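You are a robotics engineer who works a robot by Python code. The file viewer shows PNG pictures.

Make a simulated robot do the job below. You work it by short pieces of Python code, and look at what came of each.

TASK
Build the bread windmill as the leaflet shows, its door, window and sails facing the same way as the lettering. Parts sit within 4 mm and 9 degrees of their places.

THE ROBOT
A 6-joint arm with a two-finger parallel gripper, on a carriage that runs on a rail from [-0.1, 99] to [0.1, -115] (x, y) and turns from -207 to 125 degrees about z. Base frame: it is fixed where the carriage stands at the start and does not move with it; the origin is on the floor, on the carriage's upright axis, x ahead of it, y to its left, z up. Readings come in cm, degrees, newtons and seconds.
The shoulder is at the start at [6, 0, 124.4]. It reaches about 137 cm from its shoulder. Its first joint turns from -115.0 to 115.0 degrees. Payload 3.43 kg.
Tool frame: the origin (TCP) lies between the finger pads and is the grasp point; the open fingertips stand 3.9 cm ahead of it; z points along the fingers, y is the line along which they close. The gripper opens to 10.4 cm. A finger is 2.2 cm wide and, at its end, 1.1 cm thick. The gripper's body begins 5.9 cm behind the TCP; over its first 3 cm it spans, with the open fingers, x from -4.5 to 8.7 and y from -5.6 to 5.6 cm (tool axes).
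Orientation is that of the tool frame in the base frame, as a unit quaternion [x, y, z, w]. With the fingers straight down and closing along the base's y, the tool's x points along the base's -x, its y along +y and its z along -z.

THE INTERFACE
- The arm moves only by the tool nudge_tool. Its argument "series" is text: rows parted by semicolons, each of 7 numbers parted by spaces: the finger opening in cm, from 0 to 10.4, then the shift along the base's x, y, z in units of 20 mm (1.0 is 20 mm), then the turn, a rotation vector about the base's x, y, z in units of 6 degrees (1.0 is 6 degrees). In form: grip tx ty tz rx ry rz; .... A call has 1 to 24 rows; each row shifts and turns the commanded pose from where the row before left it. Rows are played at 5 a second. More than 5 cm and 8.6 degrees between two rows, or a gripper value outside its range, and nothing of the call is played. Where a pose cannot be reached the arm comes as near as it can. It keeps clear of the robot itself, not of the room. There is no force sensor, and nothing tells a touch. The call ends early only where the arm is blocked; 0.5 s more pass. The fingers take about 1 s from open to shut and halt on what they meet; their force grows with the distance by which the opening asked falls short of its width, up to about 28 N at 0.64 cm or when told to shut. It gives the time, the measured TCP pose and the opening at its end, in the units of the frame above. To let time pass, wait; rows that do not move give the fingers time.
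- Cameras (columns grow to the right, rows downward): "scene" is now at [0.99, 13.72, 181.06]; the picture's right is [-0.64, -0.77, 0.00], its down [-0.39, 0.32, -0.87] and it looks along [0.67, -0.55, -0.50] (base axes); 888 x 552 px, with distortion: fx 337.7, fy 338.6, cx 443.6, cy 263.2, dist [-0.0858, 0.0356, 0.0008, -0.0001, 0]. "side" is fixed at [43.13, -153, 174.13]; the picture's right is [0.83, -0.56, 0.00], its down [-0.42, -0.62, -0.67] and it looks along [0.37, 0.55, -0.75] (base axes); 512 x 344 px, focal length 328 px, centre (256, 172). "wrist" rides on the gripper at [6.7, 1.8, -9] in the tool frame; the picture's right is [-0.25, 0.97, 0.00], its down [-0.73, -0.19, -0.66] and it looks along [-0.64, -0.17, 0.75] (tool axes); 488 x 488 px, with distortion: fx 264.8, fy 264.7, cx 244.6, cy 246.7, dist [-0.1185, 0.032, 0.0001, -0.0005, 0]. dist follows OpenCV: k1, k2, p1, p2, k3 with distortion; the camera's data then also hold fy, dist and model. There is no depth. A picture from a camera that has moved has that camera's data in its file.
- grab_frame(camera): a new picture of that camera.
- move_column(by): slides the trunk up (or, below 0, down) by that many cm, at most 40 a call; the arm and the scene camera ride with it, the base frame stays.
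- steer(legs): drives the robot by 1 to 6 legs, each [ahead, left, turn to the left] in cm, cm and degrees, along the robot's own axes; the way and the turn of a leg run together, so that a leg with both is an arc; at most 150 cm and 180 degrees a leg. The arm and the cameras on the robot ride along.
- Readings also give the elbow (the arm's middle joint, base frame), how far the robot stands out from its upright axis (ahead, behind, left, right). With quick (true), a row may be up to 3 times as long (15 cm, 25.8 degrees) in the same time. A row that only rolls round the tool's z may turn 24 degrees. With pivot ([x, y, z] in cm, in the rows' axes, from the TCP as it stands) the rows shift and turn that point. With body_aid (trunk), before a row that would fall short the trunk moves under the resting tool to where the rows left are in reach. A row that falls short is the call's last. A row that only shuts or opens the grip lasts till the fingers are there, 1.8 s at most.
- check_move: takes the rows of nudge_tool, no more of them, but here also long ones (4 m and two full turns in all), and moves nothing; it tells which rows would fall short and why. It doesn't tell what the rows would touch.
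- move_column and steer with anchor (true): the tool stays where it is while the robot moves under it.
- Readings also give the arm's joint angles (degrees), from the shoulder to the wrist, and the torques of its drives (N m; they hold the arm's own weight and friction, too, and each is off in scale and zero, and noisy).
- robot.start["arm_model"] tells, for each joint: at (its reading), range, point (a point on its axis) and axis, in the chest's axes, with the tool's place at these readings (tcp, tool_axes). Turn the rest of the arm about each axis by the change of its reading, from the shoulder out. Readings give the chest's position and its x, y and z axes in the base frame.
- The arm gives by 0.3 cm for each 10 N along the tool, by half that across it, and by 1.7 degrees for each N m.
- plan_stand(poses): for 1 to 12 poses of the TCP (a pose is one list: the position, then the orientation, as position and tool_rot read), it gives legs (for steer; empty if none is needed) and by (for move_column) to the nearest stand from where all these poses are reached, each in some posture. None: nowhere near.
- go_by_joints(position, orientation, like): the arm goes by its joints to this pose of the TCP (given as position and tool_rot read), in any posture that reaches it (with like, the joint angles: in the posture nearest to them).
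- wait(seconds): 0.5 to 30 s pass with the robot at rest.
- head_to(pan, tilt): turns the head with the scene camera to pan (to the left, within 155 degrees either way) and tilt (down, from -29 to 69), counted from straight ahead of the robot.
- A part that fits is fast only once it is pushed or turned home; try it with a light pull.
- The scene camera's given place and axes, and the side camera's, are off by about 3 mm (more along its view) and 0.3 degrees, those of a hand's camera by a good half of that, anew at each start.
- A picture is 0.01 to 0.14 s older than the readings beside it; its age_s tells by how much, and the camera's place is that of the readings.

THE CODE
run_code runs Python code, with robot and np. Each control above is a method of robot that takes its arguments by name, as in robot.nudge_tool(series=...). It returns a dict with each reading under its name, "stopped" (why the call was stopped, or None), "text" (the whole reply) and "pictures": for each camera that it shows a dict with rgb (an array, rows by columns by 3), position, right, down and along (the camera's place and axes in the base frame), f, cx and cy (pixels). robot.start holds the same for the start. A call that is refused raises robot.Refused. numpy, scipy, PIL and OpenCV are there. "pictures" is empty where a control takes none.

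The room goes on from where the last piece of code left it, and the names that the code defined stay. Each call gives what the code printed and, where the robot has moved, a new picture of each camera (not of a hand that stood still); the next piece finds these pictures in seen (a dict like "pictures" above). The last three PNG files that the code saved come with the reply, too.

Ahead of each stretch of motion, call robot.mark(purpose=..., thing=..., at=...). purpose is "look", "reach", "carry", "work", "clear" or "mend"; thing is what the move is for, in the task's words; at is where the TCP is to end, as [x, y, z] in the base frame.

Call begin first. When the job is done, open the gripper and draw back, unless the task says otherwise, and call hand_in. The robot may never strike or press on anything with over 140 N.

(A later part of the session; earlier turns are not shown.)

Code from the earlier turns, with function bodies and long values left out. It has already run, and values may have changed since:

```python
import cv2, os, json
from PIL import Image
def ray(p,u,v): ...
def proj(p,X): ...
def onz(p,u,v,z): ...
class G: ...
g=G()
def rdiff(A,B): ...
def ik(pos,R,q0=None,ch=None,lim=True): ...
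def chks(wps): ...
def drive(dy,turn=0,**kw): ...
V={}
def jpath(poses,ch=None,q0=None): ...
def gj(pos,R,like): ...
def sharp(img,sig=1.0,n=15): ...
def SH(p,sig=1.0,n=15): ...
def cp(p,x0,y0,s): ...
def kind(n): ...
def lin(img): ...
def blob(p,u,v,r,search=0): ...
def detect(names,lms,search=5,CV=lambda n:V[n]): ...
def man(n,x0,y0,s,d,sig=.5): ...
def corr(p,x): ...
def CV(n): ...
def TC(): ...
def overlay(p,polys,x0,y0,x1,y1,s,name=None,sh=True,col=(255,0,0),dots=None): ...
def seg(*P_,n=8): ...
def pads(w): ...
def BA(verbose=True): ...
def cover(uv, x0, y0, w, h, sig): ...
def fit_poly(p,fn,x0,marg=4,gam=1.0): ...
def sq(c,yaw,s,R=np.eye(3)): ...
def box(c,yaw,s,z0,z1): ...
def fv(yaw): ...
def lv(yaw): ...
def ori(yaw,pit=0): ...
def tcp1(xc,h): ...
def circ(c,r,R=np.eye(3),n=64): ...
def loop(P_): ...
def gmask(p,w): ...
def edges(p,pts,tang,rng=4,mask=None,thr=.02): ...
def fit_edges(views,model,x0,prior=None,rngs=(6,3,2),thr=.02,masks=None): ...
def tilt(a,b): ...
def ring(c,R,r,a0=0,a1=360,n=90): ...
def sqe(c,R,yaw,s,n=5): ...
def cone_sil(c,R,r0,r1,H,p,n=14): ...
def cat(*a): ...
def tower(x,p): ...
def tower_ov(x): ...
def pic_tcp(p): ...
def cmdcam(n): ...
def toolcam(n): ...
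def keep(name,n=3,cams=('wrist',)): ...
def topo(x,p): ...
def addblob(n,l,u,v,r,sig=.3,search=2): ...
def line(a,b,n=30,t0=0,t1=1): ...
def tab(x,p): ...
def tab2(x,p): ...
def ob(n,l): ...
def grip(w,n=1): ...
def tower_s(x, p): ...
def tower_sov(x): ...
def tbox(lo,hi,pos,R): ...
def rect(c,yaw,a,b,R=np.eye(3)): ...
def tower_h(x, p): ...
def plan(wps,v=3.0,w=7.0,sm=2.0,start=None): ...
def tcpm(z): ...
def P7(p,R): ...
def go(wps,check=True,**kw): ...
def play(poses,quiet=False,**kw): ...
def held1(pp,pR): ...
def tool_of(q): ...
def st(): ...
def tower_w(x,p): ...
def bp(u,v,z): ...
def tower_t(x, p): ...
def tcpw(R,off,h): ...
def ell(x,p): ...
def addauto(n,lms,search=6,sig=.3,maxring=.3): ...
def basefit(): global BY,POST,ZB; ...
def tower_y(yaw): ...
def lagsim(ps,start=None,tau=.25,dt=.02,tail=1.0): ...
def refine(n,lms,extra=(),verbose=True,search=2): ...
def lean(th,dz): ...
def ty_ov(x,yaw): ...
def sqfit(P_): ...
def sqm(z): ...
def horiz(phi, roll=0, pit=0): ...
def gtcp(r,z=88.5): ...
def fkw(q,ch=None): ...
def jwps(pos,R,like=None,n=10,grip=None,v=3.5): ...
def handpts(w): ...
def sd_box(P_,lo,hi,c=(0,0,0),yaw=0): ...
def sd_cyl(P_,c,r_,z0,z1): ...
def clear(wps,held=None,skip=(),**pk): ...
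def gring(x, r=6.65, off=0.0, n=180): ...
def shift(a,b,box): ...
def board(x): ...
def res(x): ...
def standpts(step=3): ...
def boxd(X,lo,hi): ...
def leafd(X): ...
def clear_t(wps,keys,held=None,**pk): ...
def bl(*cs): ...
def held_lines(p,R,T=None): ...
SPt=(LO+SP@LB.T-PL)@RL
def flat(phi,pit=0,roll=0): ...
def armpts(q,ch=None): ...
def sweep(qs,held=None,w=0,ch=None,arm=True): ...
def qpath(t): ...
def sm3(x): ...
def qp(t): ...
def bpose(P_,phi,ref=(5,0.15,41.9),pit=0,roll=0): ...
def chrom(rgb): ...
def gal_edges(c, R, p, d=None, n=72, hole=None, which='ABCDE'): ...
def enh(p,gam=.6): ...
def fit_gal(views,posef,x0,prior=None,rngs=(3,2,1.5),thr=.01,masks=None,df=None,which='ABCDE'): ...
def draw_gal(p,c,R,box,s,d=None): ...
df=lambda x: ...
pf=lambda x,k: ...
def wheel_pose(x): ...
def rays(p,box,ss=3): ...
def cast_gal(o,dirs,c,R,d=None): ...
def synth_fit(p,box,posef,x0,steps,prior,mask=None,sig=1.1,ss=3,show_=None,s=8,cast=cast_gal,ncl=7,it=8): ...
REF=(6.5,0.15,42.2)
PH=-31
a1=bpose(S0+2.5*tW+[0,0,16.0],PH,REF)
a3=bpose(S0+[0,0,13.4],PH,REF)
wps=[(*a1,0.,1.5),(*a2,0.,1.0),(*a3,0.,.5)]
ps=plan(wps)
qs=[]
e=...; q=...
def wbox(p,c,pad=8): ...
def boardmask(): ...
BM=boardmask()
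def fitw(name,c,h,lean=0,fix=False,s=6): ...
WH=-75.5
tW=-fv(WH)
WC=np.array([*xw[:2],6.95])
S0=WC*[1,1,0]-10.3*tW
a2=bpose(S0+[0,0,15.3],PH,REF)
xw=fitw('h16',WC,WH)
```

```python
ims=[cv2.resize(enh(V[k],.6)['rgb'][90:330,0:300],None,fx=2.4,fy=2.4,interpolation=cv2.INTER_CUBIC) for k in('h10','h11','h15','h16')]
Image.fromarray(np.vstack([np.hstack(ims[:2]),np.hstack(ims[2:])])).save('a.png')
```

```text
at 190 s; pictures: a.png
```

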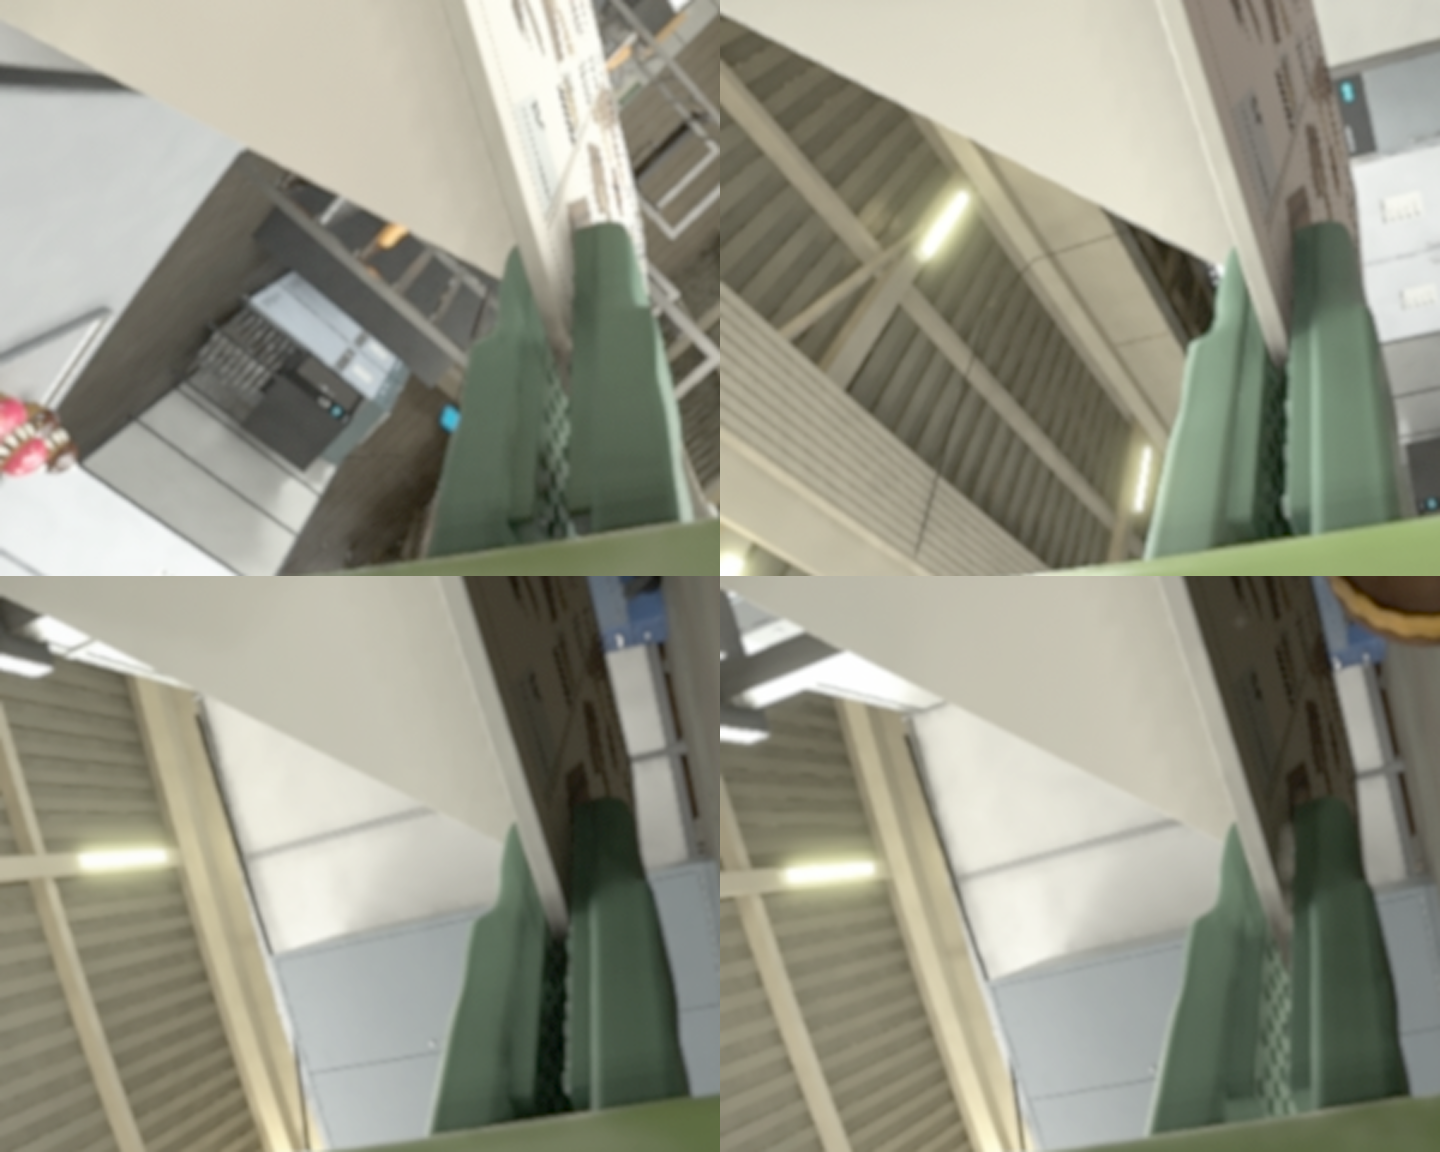

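```python
WC=np.array([137.2,-221.1,6.95]);WH=-75.7;tW=-fv(WH)
p0=g.pos.copy();p0[2]=13.45
go([(p0,None,0.,.7),(p0+[0,0,-.02],None,0.,.012),(p0+tW*18.2+[0,0,-.05],None,0.,1.6)],sm=2.5);st()
keep('h17',n=8,cams=('wrist',))
xw=fitw('h17',WC+8.8*tW,WH)
```

```text
t 194.8 pos [102.3, -185.91, 13.62] err [ 0.07 -0.02  0.22] rot err [-0.2  -0.3   0.15] grip 0.32 J [-4.3, 77.1, 0.0, 70.0, -5.4, -57.5, -87.1] stopped None
tq [1.29, -86.57, -0.22, -9.17, -0.16, -1.45, -0.01]
h17 pic-cmd [ 0.31 -0.08  0.12] [-0.16 -0.09  0.12]
wheel [ 135.1  -212.93    6.91  -76.38   -0.85] [0.06 0.03 0.02 0.22 0.23] 0.105
at 195 s; pictures: scene, wrist, side, a.png
```

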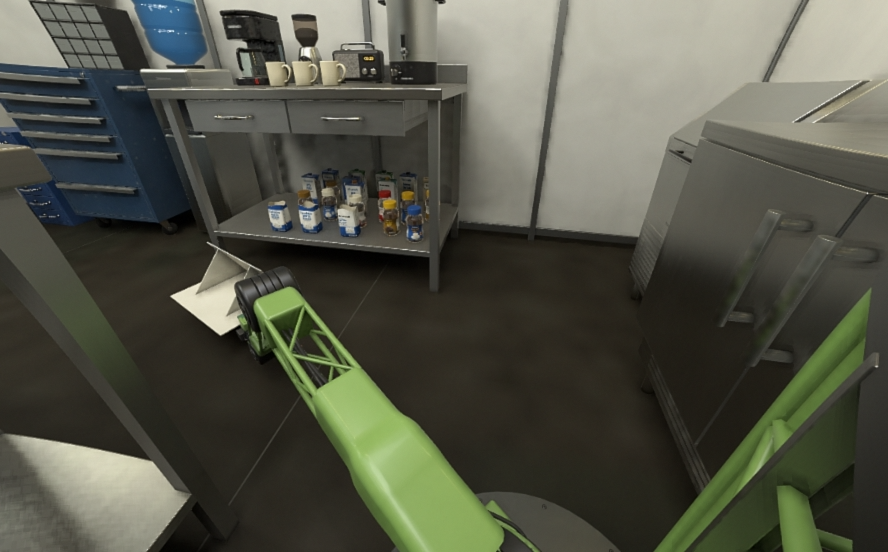

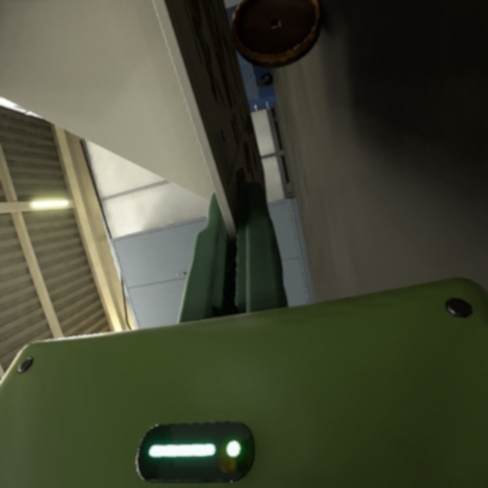

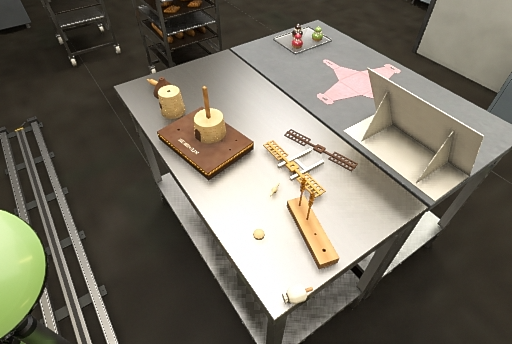

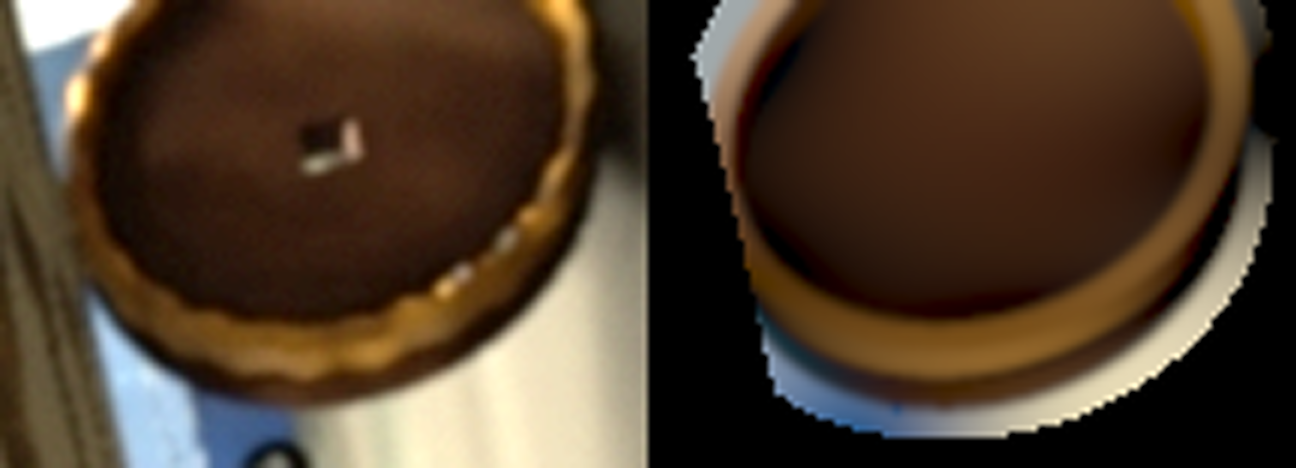

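```python
WC=np.array([*xw[:2],6.95]);PH=-29
S0=WC*[1,1,0]-17.5*tW
a2=bpose(S0+[0,0,15.3],PH,REF)
wps=[(g.pos+[0,0,1.0],None,0.,.4),(g.pos+[0,0,2.6],None,0.,1.0),(a2[0]+[0,0,.7]+2.5*tW,a2[1],0.,2.8),(*a2,0.,1.2)]
print(chks(wps+[(a2[0]+tW*33-[0,0,2],None)]))
go(wps);st()
keep('h18',n=8,cams=('wrist',))
xw=fitw('h18',WC,WH,s=5)
```

```text
every row is in reach
t 198.3 pos [105.63, -203.75, 15.33] err [-0.03 -0.01 -0.12] rot err [ 0.08 -0.14 -0.32] grip 0.32 J [2.5, 89.5, 0.0, 30.6, -24.7, -32.7, -68.8] stopped None
tq [2.33, -94.68, -0.39, -13.15, 0.02, -2.37, -0.19]
h18 pic-cmd [0.17 0.05 0.1 ] [-0.09  0.   -0.14]
wheel [ 135.27 -212.8     7.15  -77.12   -0.96] [0.04 0.01 0.01 0.2  0.19] 0.213
at 198 s; pictures: scene, wrist, side, a.png
```

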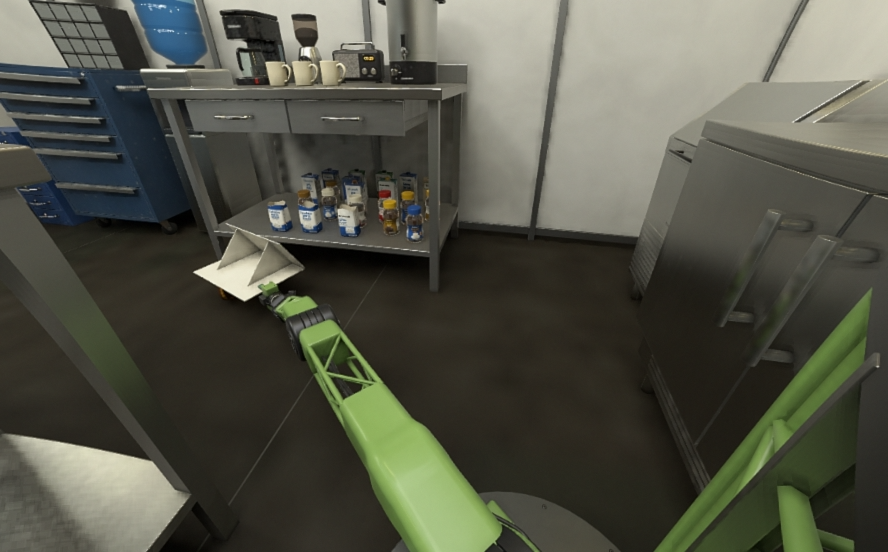

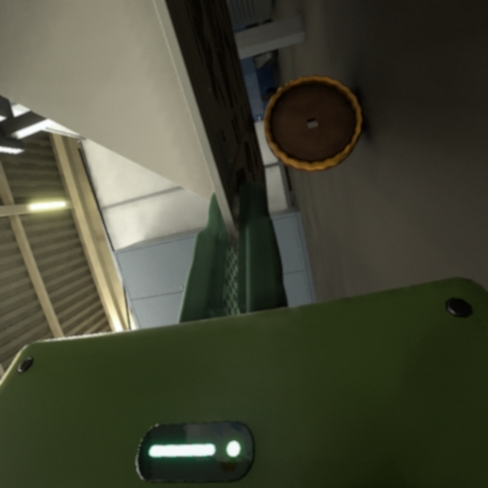

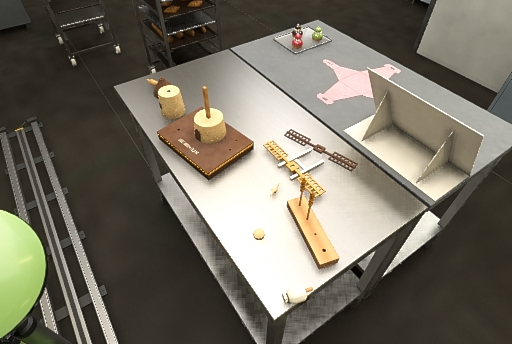

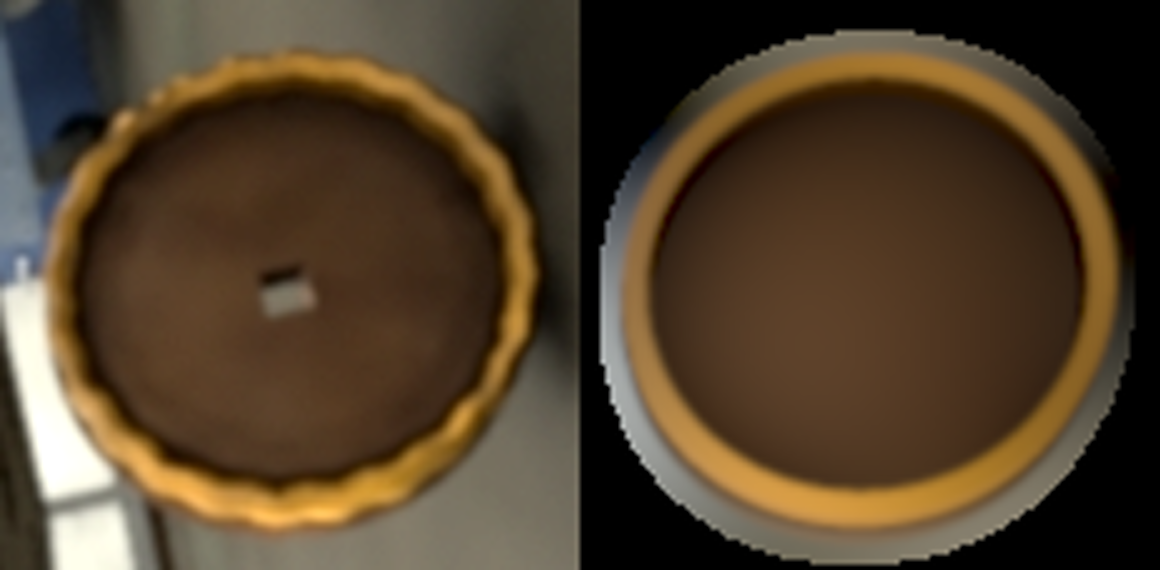

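```python
WC=np.array([135.2,-212.8,6.95]);WH=-76.3;tW=-fv(WH)
p0=g.pos.copy();p0[2]=13.6
go([(p0,None,0.,.7),(p0+[0,0,-.02],None,0.,.012),(p0+tW*32+[0,0,-.25],None,0.,2.0)],sm=2.5);st()
keep('h19',n=8,cams=('wrist',))
xw=fitw('h19',WC+15.5*tW,WH)
```

```text
t 203.5 pos [98.32, -172.54, 13.4] err [0.24 0.11 0.05] rot err [0.2  0.3  0.18] grip 0.32 J [-9.4, 72.0, 0.0, 88.9, -1.6, -70.7, -89.5] stopped None
tq [2.55, -84.52, -0.37, -7.76, -0.32, -2.58, -0.18]
h19 pic-cmd [0.12 0.09 0.16] [0.17 0.35 0.16]
wheel [ 132.45 -198.65    6.57  -77.18   -6.11] [0.19 0.1  0.04 0.4  0.76] 0.237
at 204 s; pictures: scene, wrist, side, a.png
```

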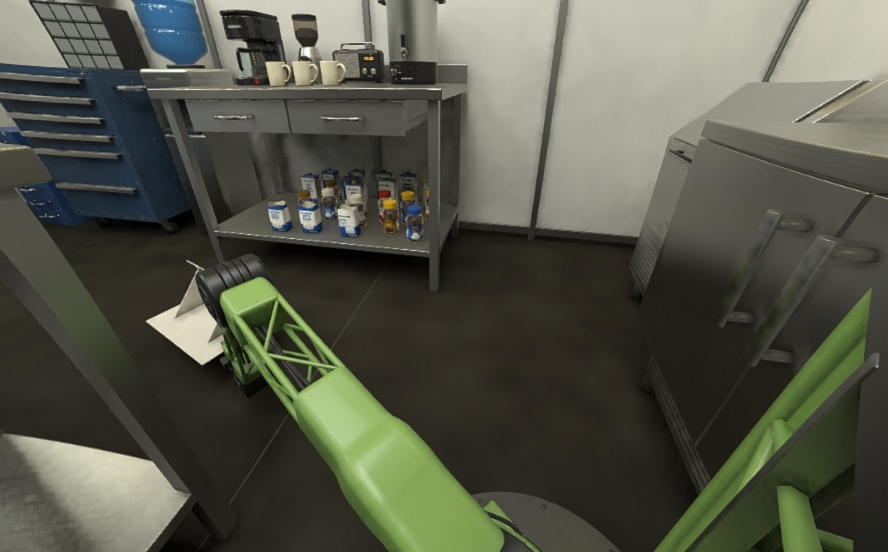

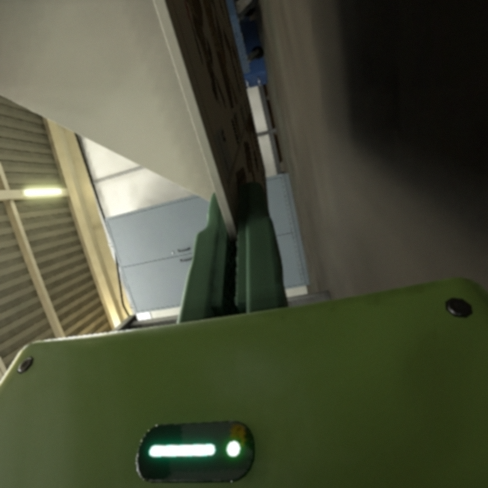

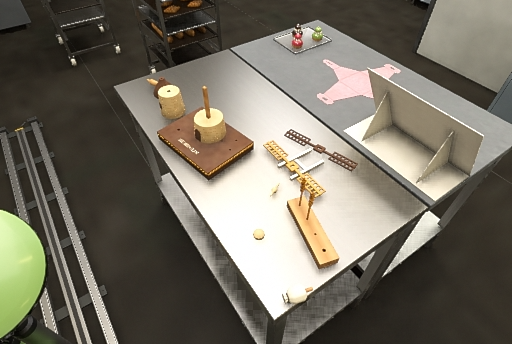

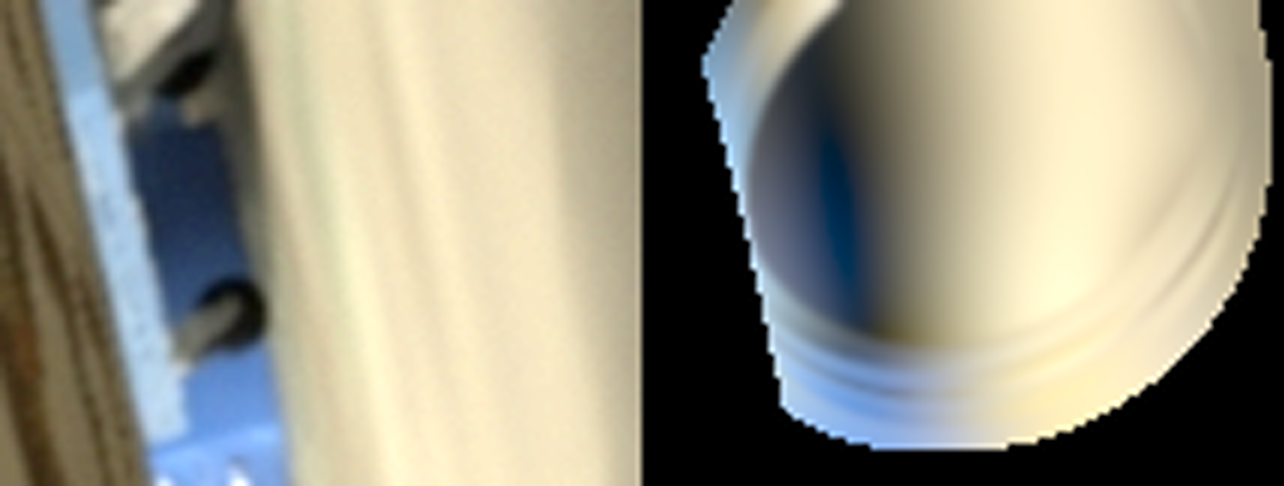

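```python
keep('h20',n=8,cams=('scene','wrist'))
p=CV('h20_scene')
line_=np.array([[135.2,-212.8,7]])+np.outer(np.linspace(-30,20,11),tW)
overlay(enh(p,.6),[q[None] for q in line_],130,200,430,420,4.6,'a.png',sh=False)
ims=[cv2.resize(enh(V[k],.6)['rgb'][415:488,190:270],None,fx=5,fy=5,interpolation=cv2.INTER_CUBIC) for k in('h13','h14','h15','h16','h17','h18','h19','h20')]
Image.fromarray(np.vstack([np.hstack(ims[:4]),np.hstack(ims[4:])])).save('b.png')
```

```text
h20 pic-cmd [0.12 0.09 0.16] [0.17 0.35 0.16]
at 204 s; pictures: a.png, b.png
```

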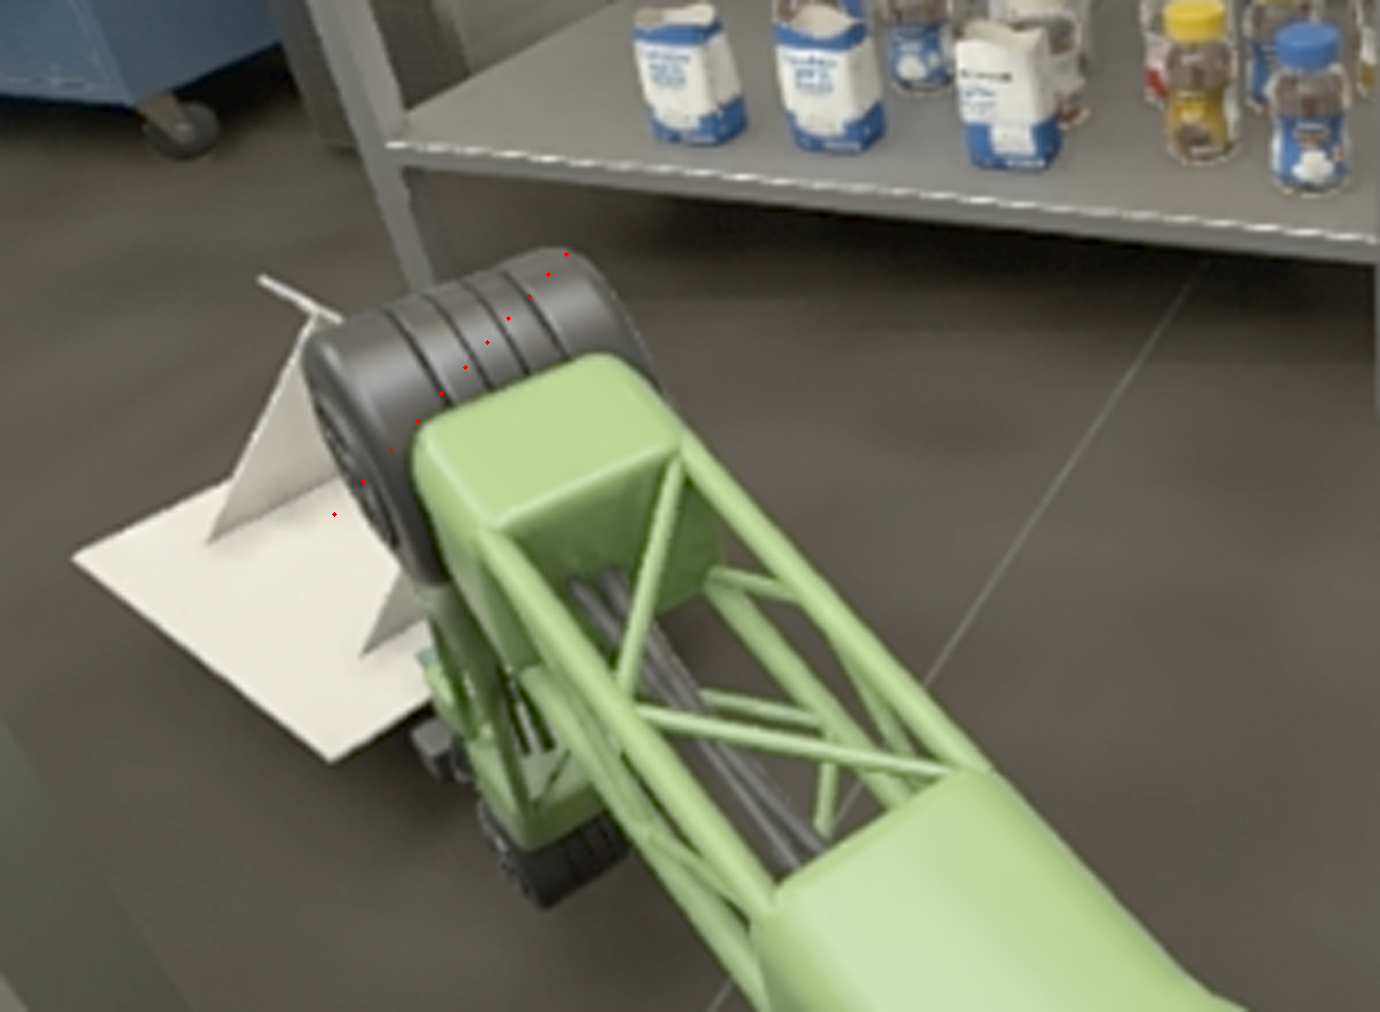

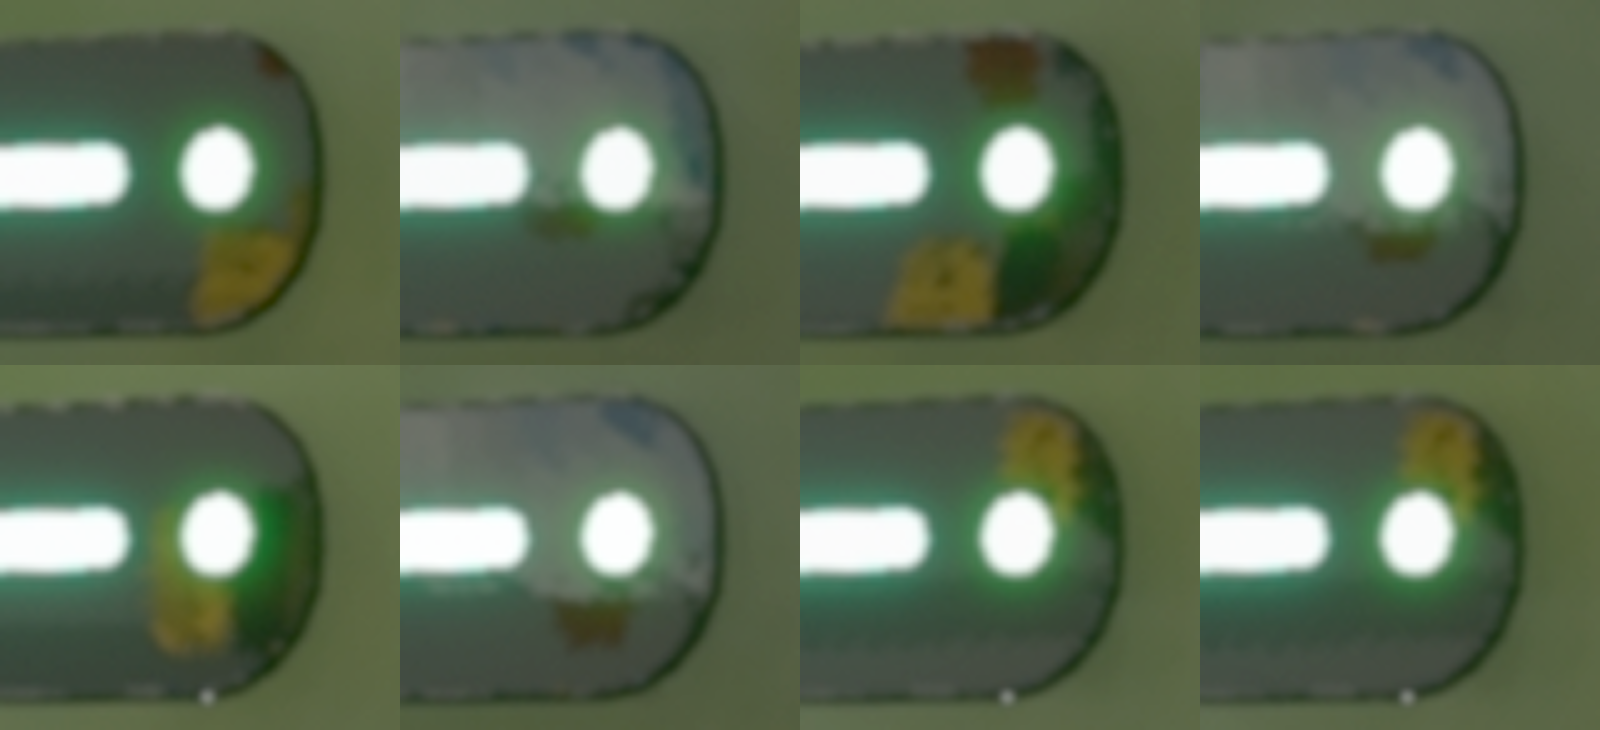

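```python
a2=bpose(np.array([135.2,-212.8,17.0])-7*tW,-31,REF)
go([(g.pos+[0,0,3.8],None,0.,1.0),(*a2,0.,2.8)]);st()
keep('h21',n=8,cams=('wrist','scene'))
Image.fromarray(cv2.resize(enh(V['h21'],.6)['rgb'][0:300,188:488],None,fx=4,fy=4,interpolation=cv2.INTER_CUBIC)).save('a.png')
```

```text
t 207.3 pos [104.15, -192.31, 17.08] err [ 0.12 -0.02 -0.07] rot err [-0.03 -0.11  0.04] grip 0.32 J [-2.0, 77.9, 0.0, 60.4, -9.2, -48.8, -83.7] stopped None
tq [1.67, -91.57, 0.32, -11.68, -0.24, -2.67, -0.16]
h21 pic-cmd [ 0.17 -0.06  0.14] [ 0.31 -0.07  0.08]
at 207 s; pictures: scene, wrist, side, a.png
```

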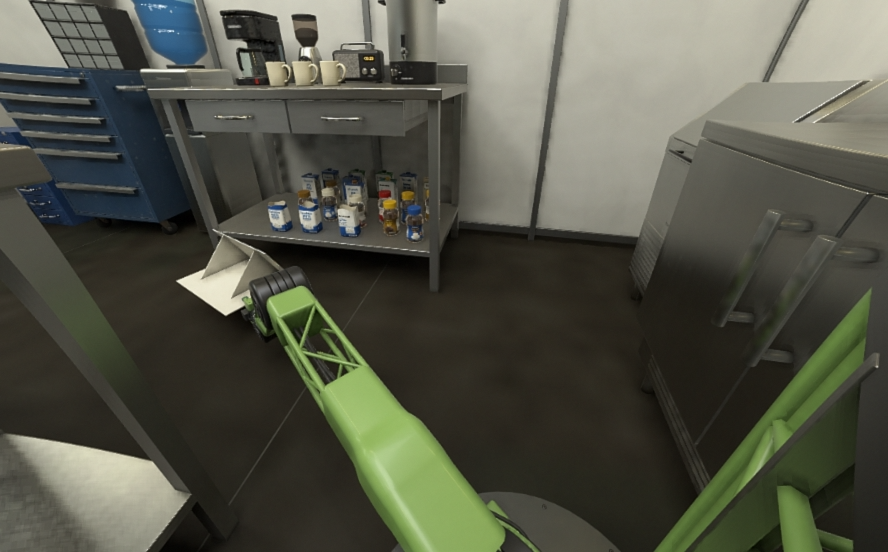

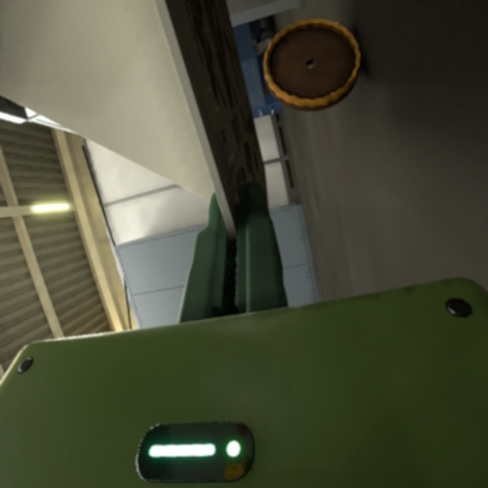

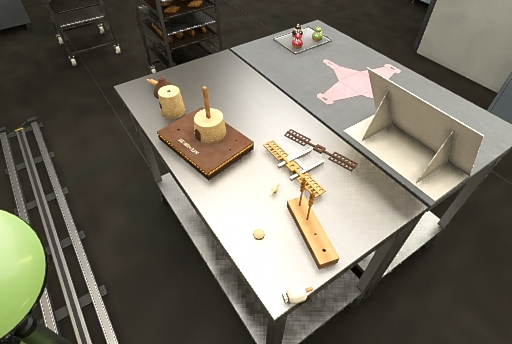

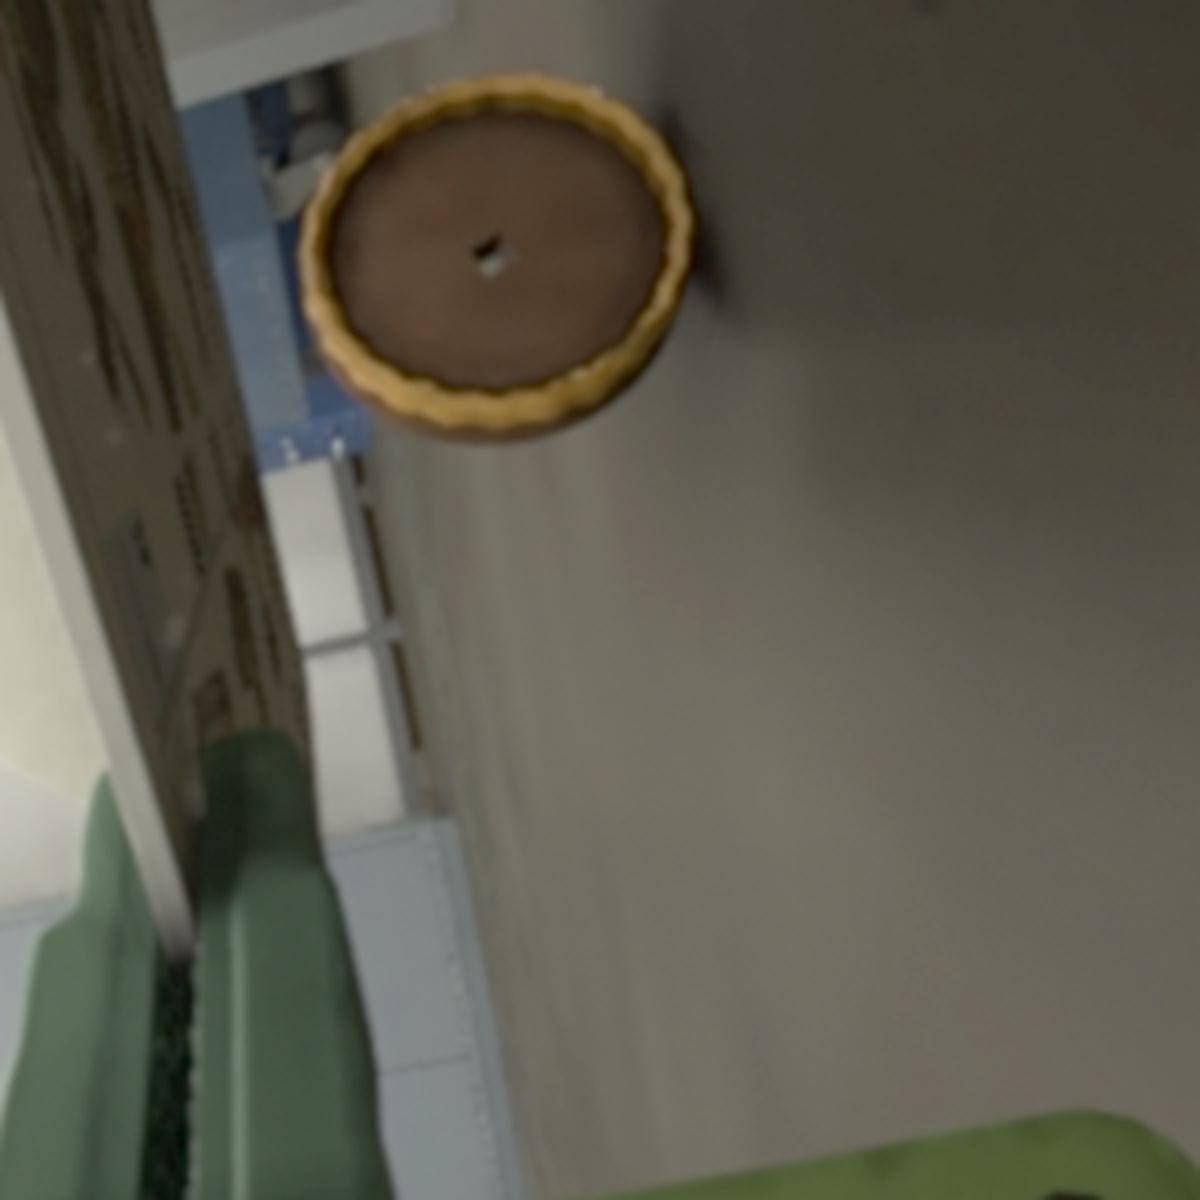

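```python
p=CV('h21');c_=onz(p,188+497/4,255/4,7.1);print(c_)
o_,d_=ray(p,188+490/4,255/4);nW=-lv(WH)
t_=((np.array([135.2,-212.8,7])+.6*nW-o_)@nW)/(d_@nW);c_=o_+t_*d_-.6*nW;print(c_)
xw=fitw('h21',c_,WH,s=5)
```

```text
[ 132.   -210.13    7.1 ]
[ 134.75 -210.96    6.89]
wheel [ 134.58 -210.9     7.    -76.48   -0.8 ] [0.04 0.02 0.01 0.12 0.13] 0.221
at 207 s; pictures: a.png
```

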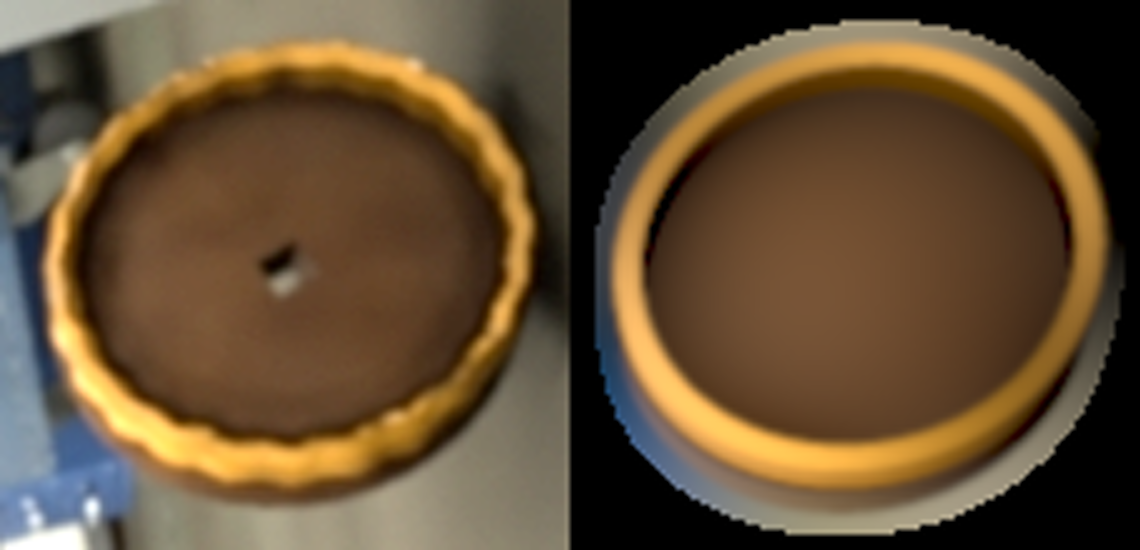

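```python
WC=np.array([134.6,-210.9,6.95]);WH=-76.4;tW=-fv(WH);PH=-29
S0=WC*[1,1,0]-18*tW
a2=bpose(S0+[0,0,15.3],PH,REF);a3=bpose(S0+[0,0,13.1],PH,REF)
go([(a2[0]+1.5*tW+[0,0,.6],a2[1],0.,2.2),(*a2,0.,1.2),(*a3,0.,.7)]);st()
e_=rdiff(g.R,g.mR)@g.R[:,0];print('pitch defl',e_)
keep('h22',n=6,cams=('wrist',))
xw=fitw('h22',WC,WH,s=5)
```

```text
t 209.9 pos [104.96, -202.22, 13.33] err [-0.11  0.03  0.08] rot err [-0.24 -0.71 -0.  ] grip 0.32 J [2.2, 88.9, 0.0, 35.5, -21.9, -37.2, -72.0] stopped None
tq [1.31, -92.46, 0.38, -12.79, -0.3, -1.51, -0.45]
pitch defl 0.7351824792591073
h22 pic-cmd [0.02 0.1  0.26] [-0.21 -0.63 -0.01]
wheel [ 134.29 -210.8     6.9   -79.54   -1.57] [0.04 0.01 0.01 0.17 0.16] 0.047
at 210 s; pictures: scene, wrist, side, a.png
```

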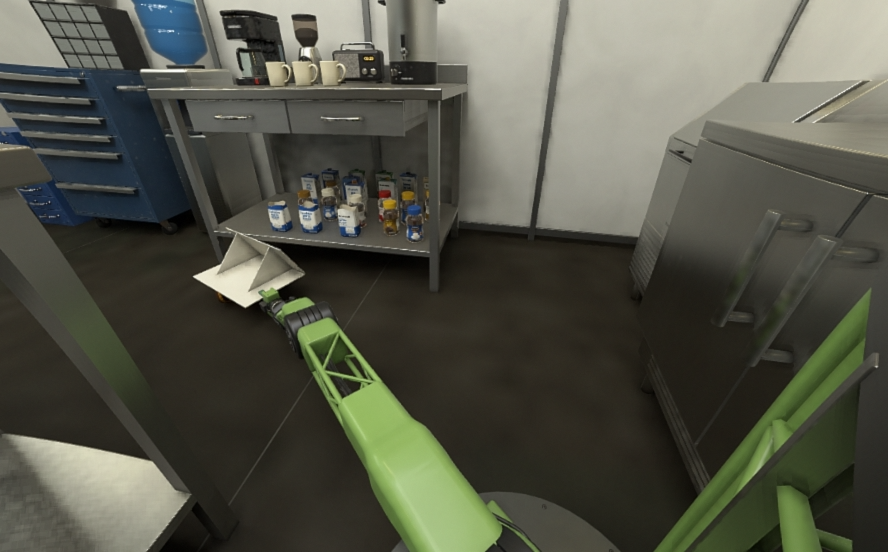

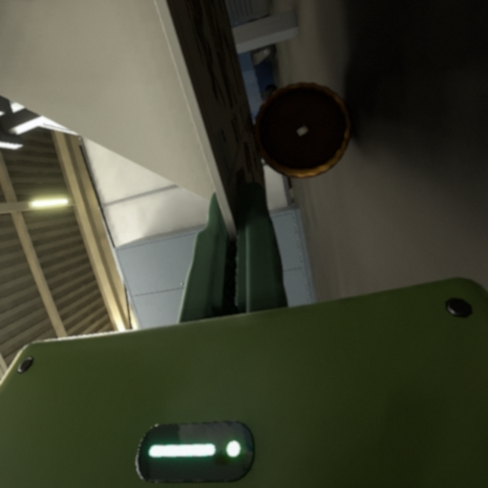

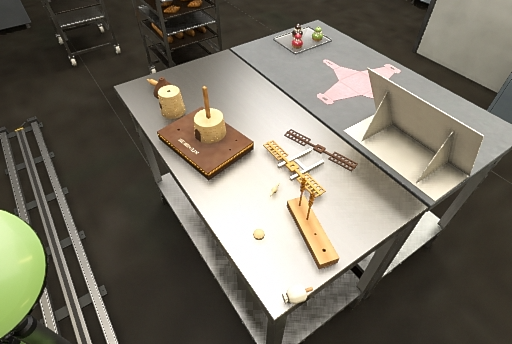

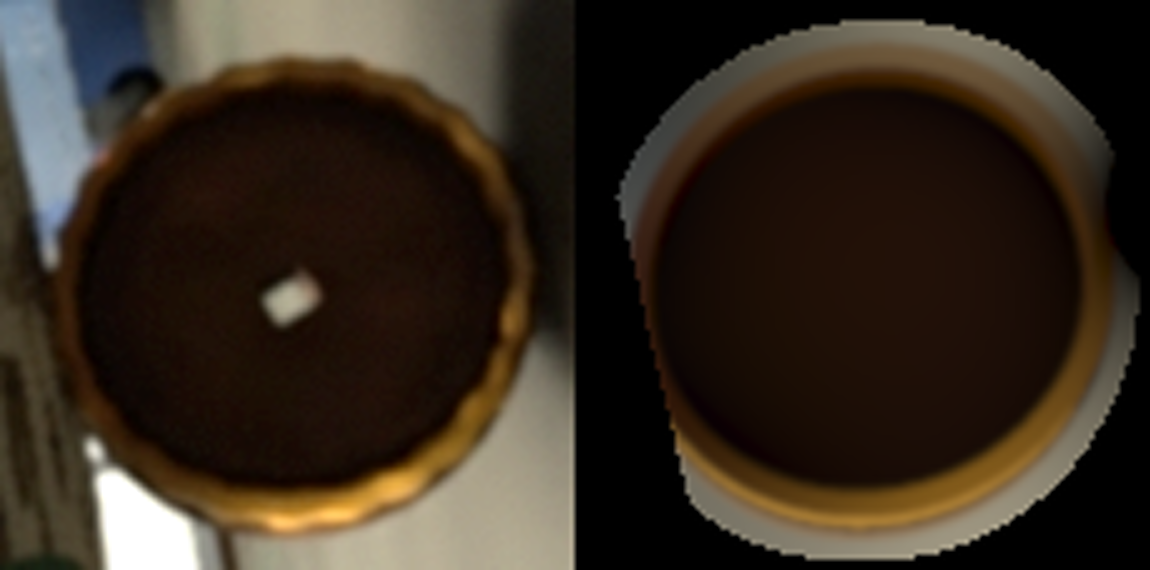

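```python
go([(g.pos+tW*31+[0,0,-.3],None,0.,1.45)],sm=3);st()
e_=rdiff(g.R,g.mR)@g.R[:,0];print('pitch defl',e_)
keep('h23',n=8,cams=('wrist',))
xw=fitw('h23',WC+15*tW,WH)
```

```text
t 215.7 pos [97.99, -172.08, 13.06] err [0.2  0.04 0.11] rot err [-0.49 -0.76 -0.25] grip 0.32 J [-9.7, 72.5, 0.0, 89.2, -0.7, -72.6, -89.9] stopped None
tq [1.49, -80.15, -0.37, -6.41, -0.56, -0.85, 0.09]
pitch defl 0.9038568412817267
h23 pic-cmd [ 0.21 -0.01  0.29] [-0.5  -0.73 -0.32]
wheel [ 130.09 -195.74    7.15  -78.81   -0.49] [0.04 0.02 0.01 0.11 0.15] 0.1
at 216 s; pictures: scene, wrist, side, a.png
```

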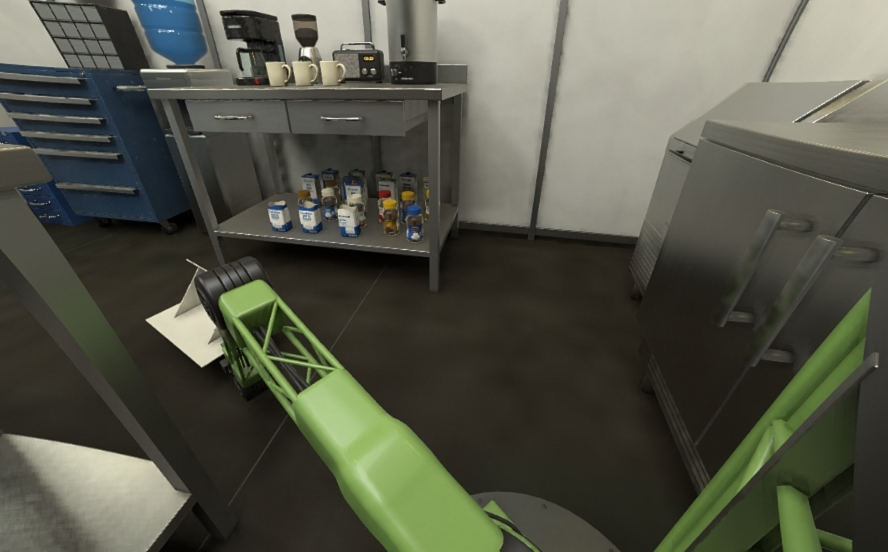

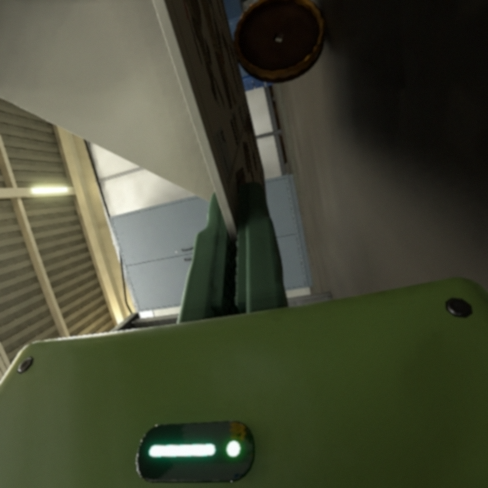

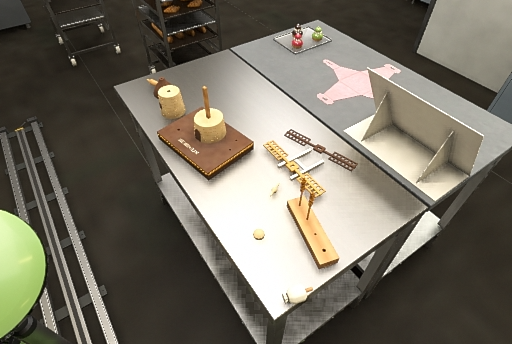

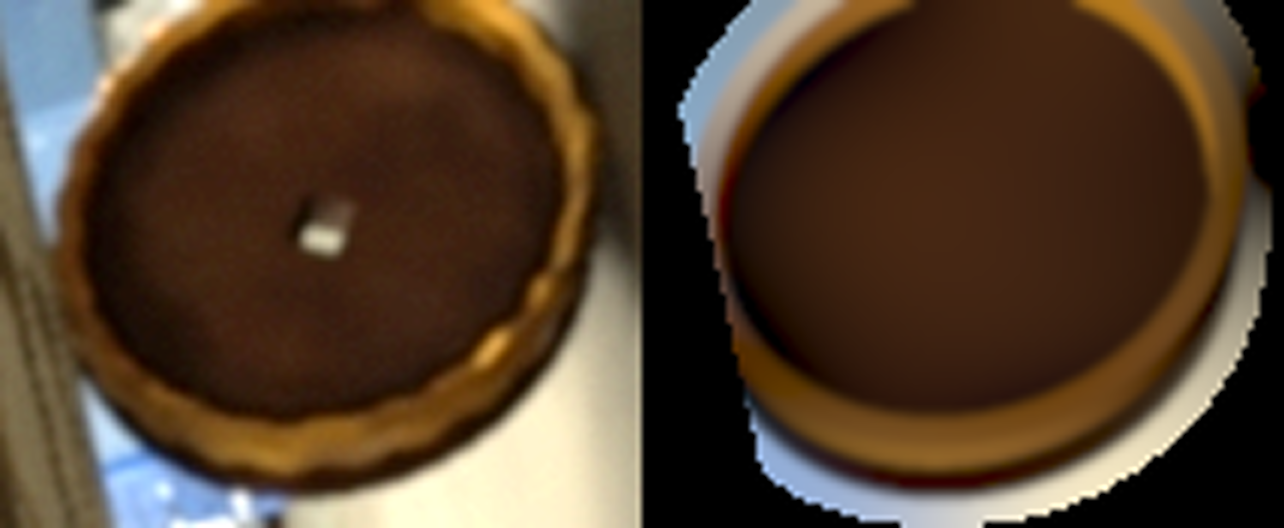

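```python
WC=np.array([130.5,-195.9,6.95])
CL=(-17.5,0.0,37.1)
b1=bpose(WC*[1,1,0]+[0,0,17]+8*fv(60),-25,CL)
print(b1[0],ik(*b1),(WC-b1[0])@b1[1])
go([(g.pos+[0,0,1.4],None,0.,.4),(g.pos+[0,0,3.6],None,0.,1.0),(*b1,0.,2.5)]);st()
keep('h24',n=8,cams=('wrist','scene'))
xw=fitw('h24',WC,WH,s=5)
```

```text
[  93.48 -189.15   17.  ] (array([  1.86,  71.94,   0.  ,  80.19, -18.7 , -63.4 , -81.38]), 8.516914612612782e-07) [-9.53 10.05 36.4 ]
t 219.2 pos [93.49, -189.15, 17.18] err [0.01 0.   0.18] rot err [ 0.09 -0.14 -0.18] grip 0.32 J [1.8, 71.9, 0.0, 80.1, -18.5, -63.3, -81.3] stopped None
tq [1.44, -87.47, -0.26, -9.17, -0.19, -2.58, -0.13]
h24 pic-cmd [0.06 0.03 0.14] [ 0.1   0.08 -0.01]
wheel [ 130.9  -195.96    6.95  -80.9     1.95] [0.06 0.01 0.02 0.37 0.31] 0.216
at 219 s; pictures: scene, wrist, side, a.png
```

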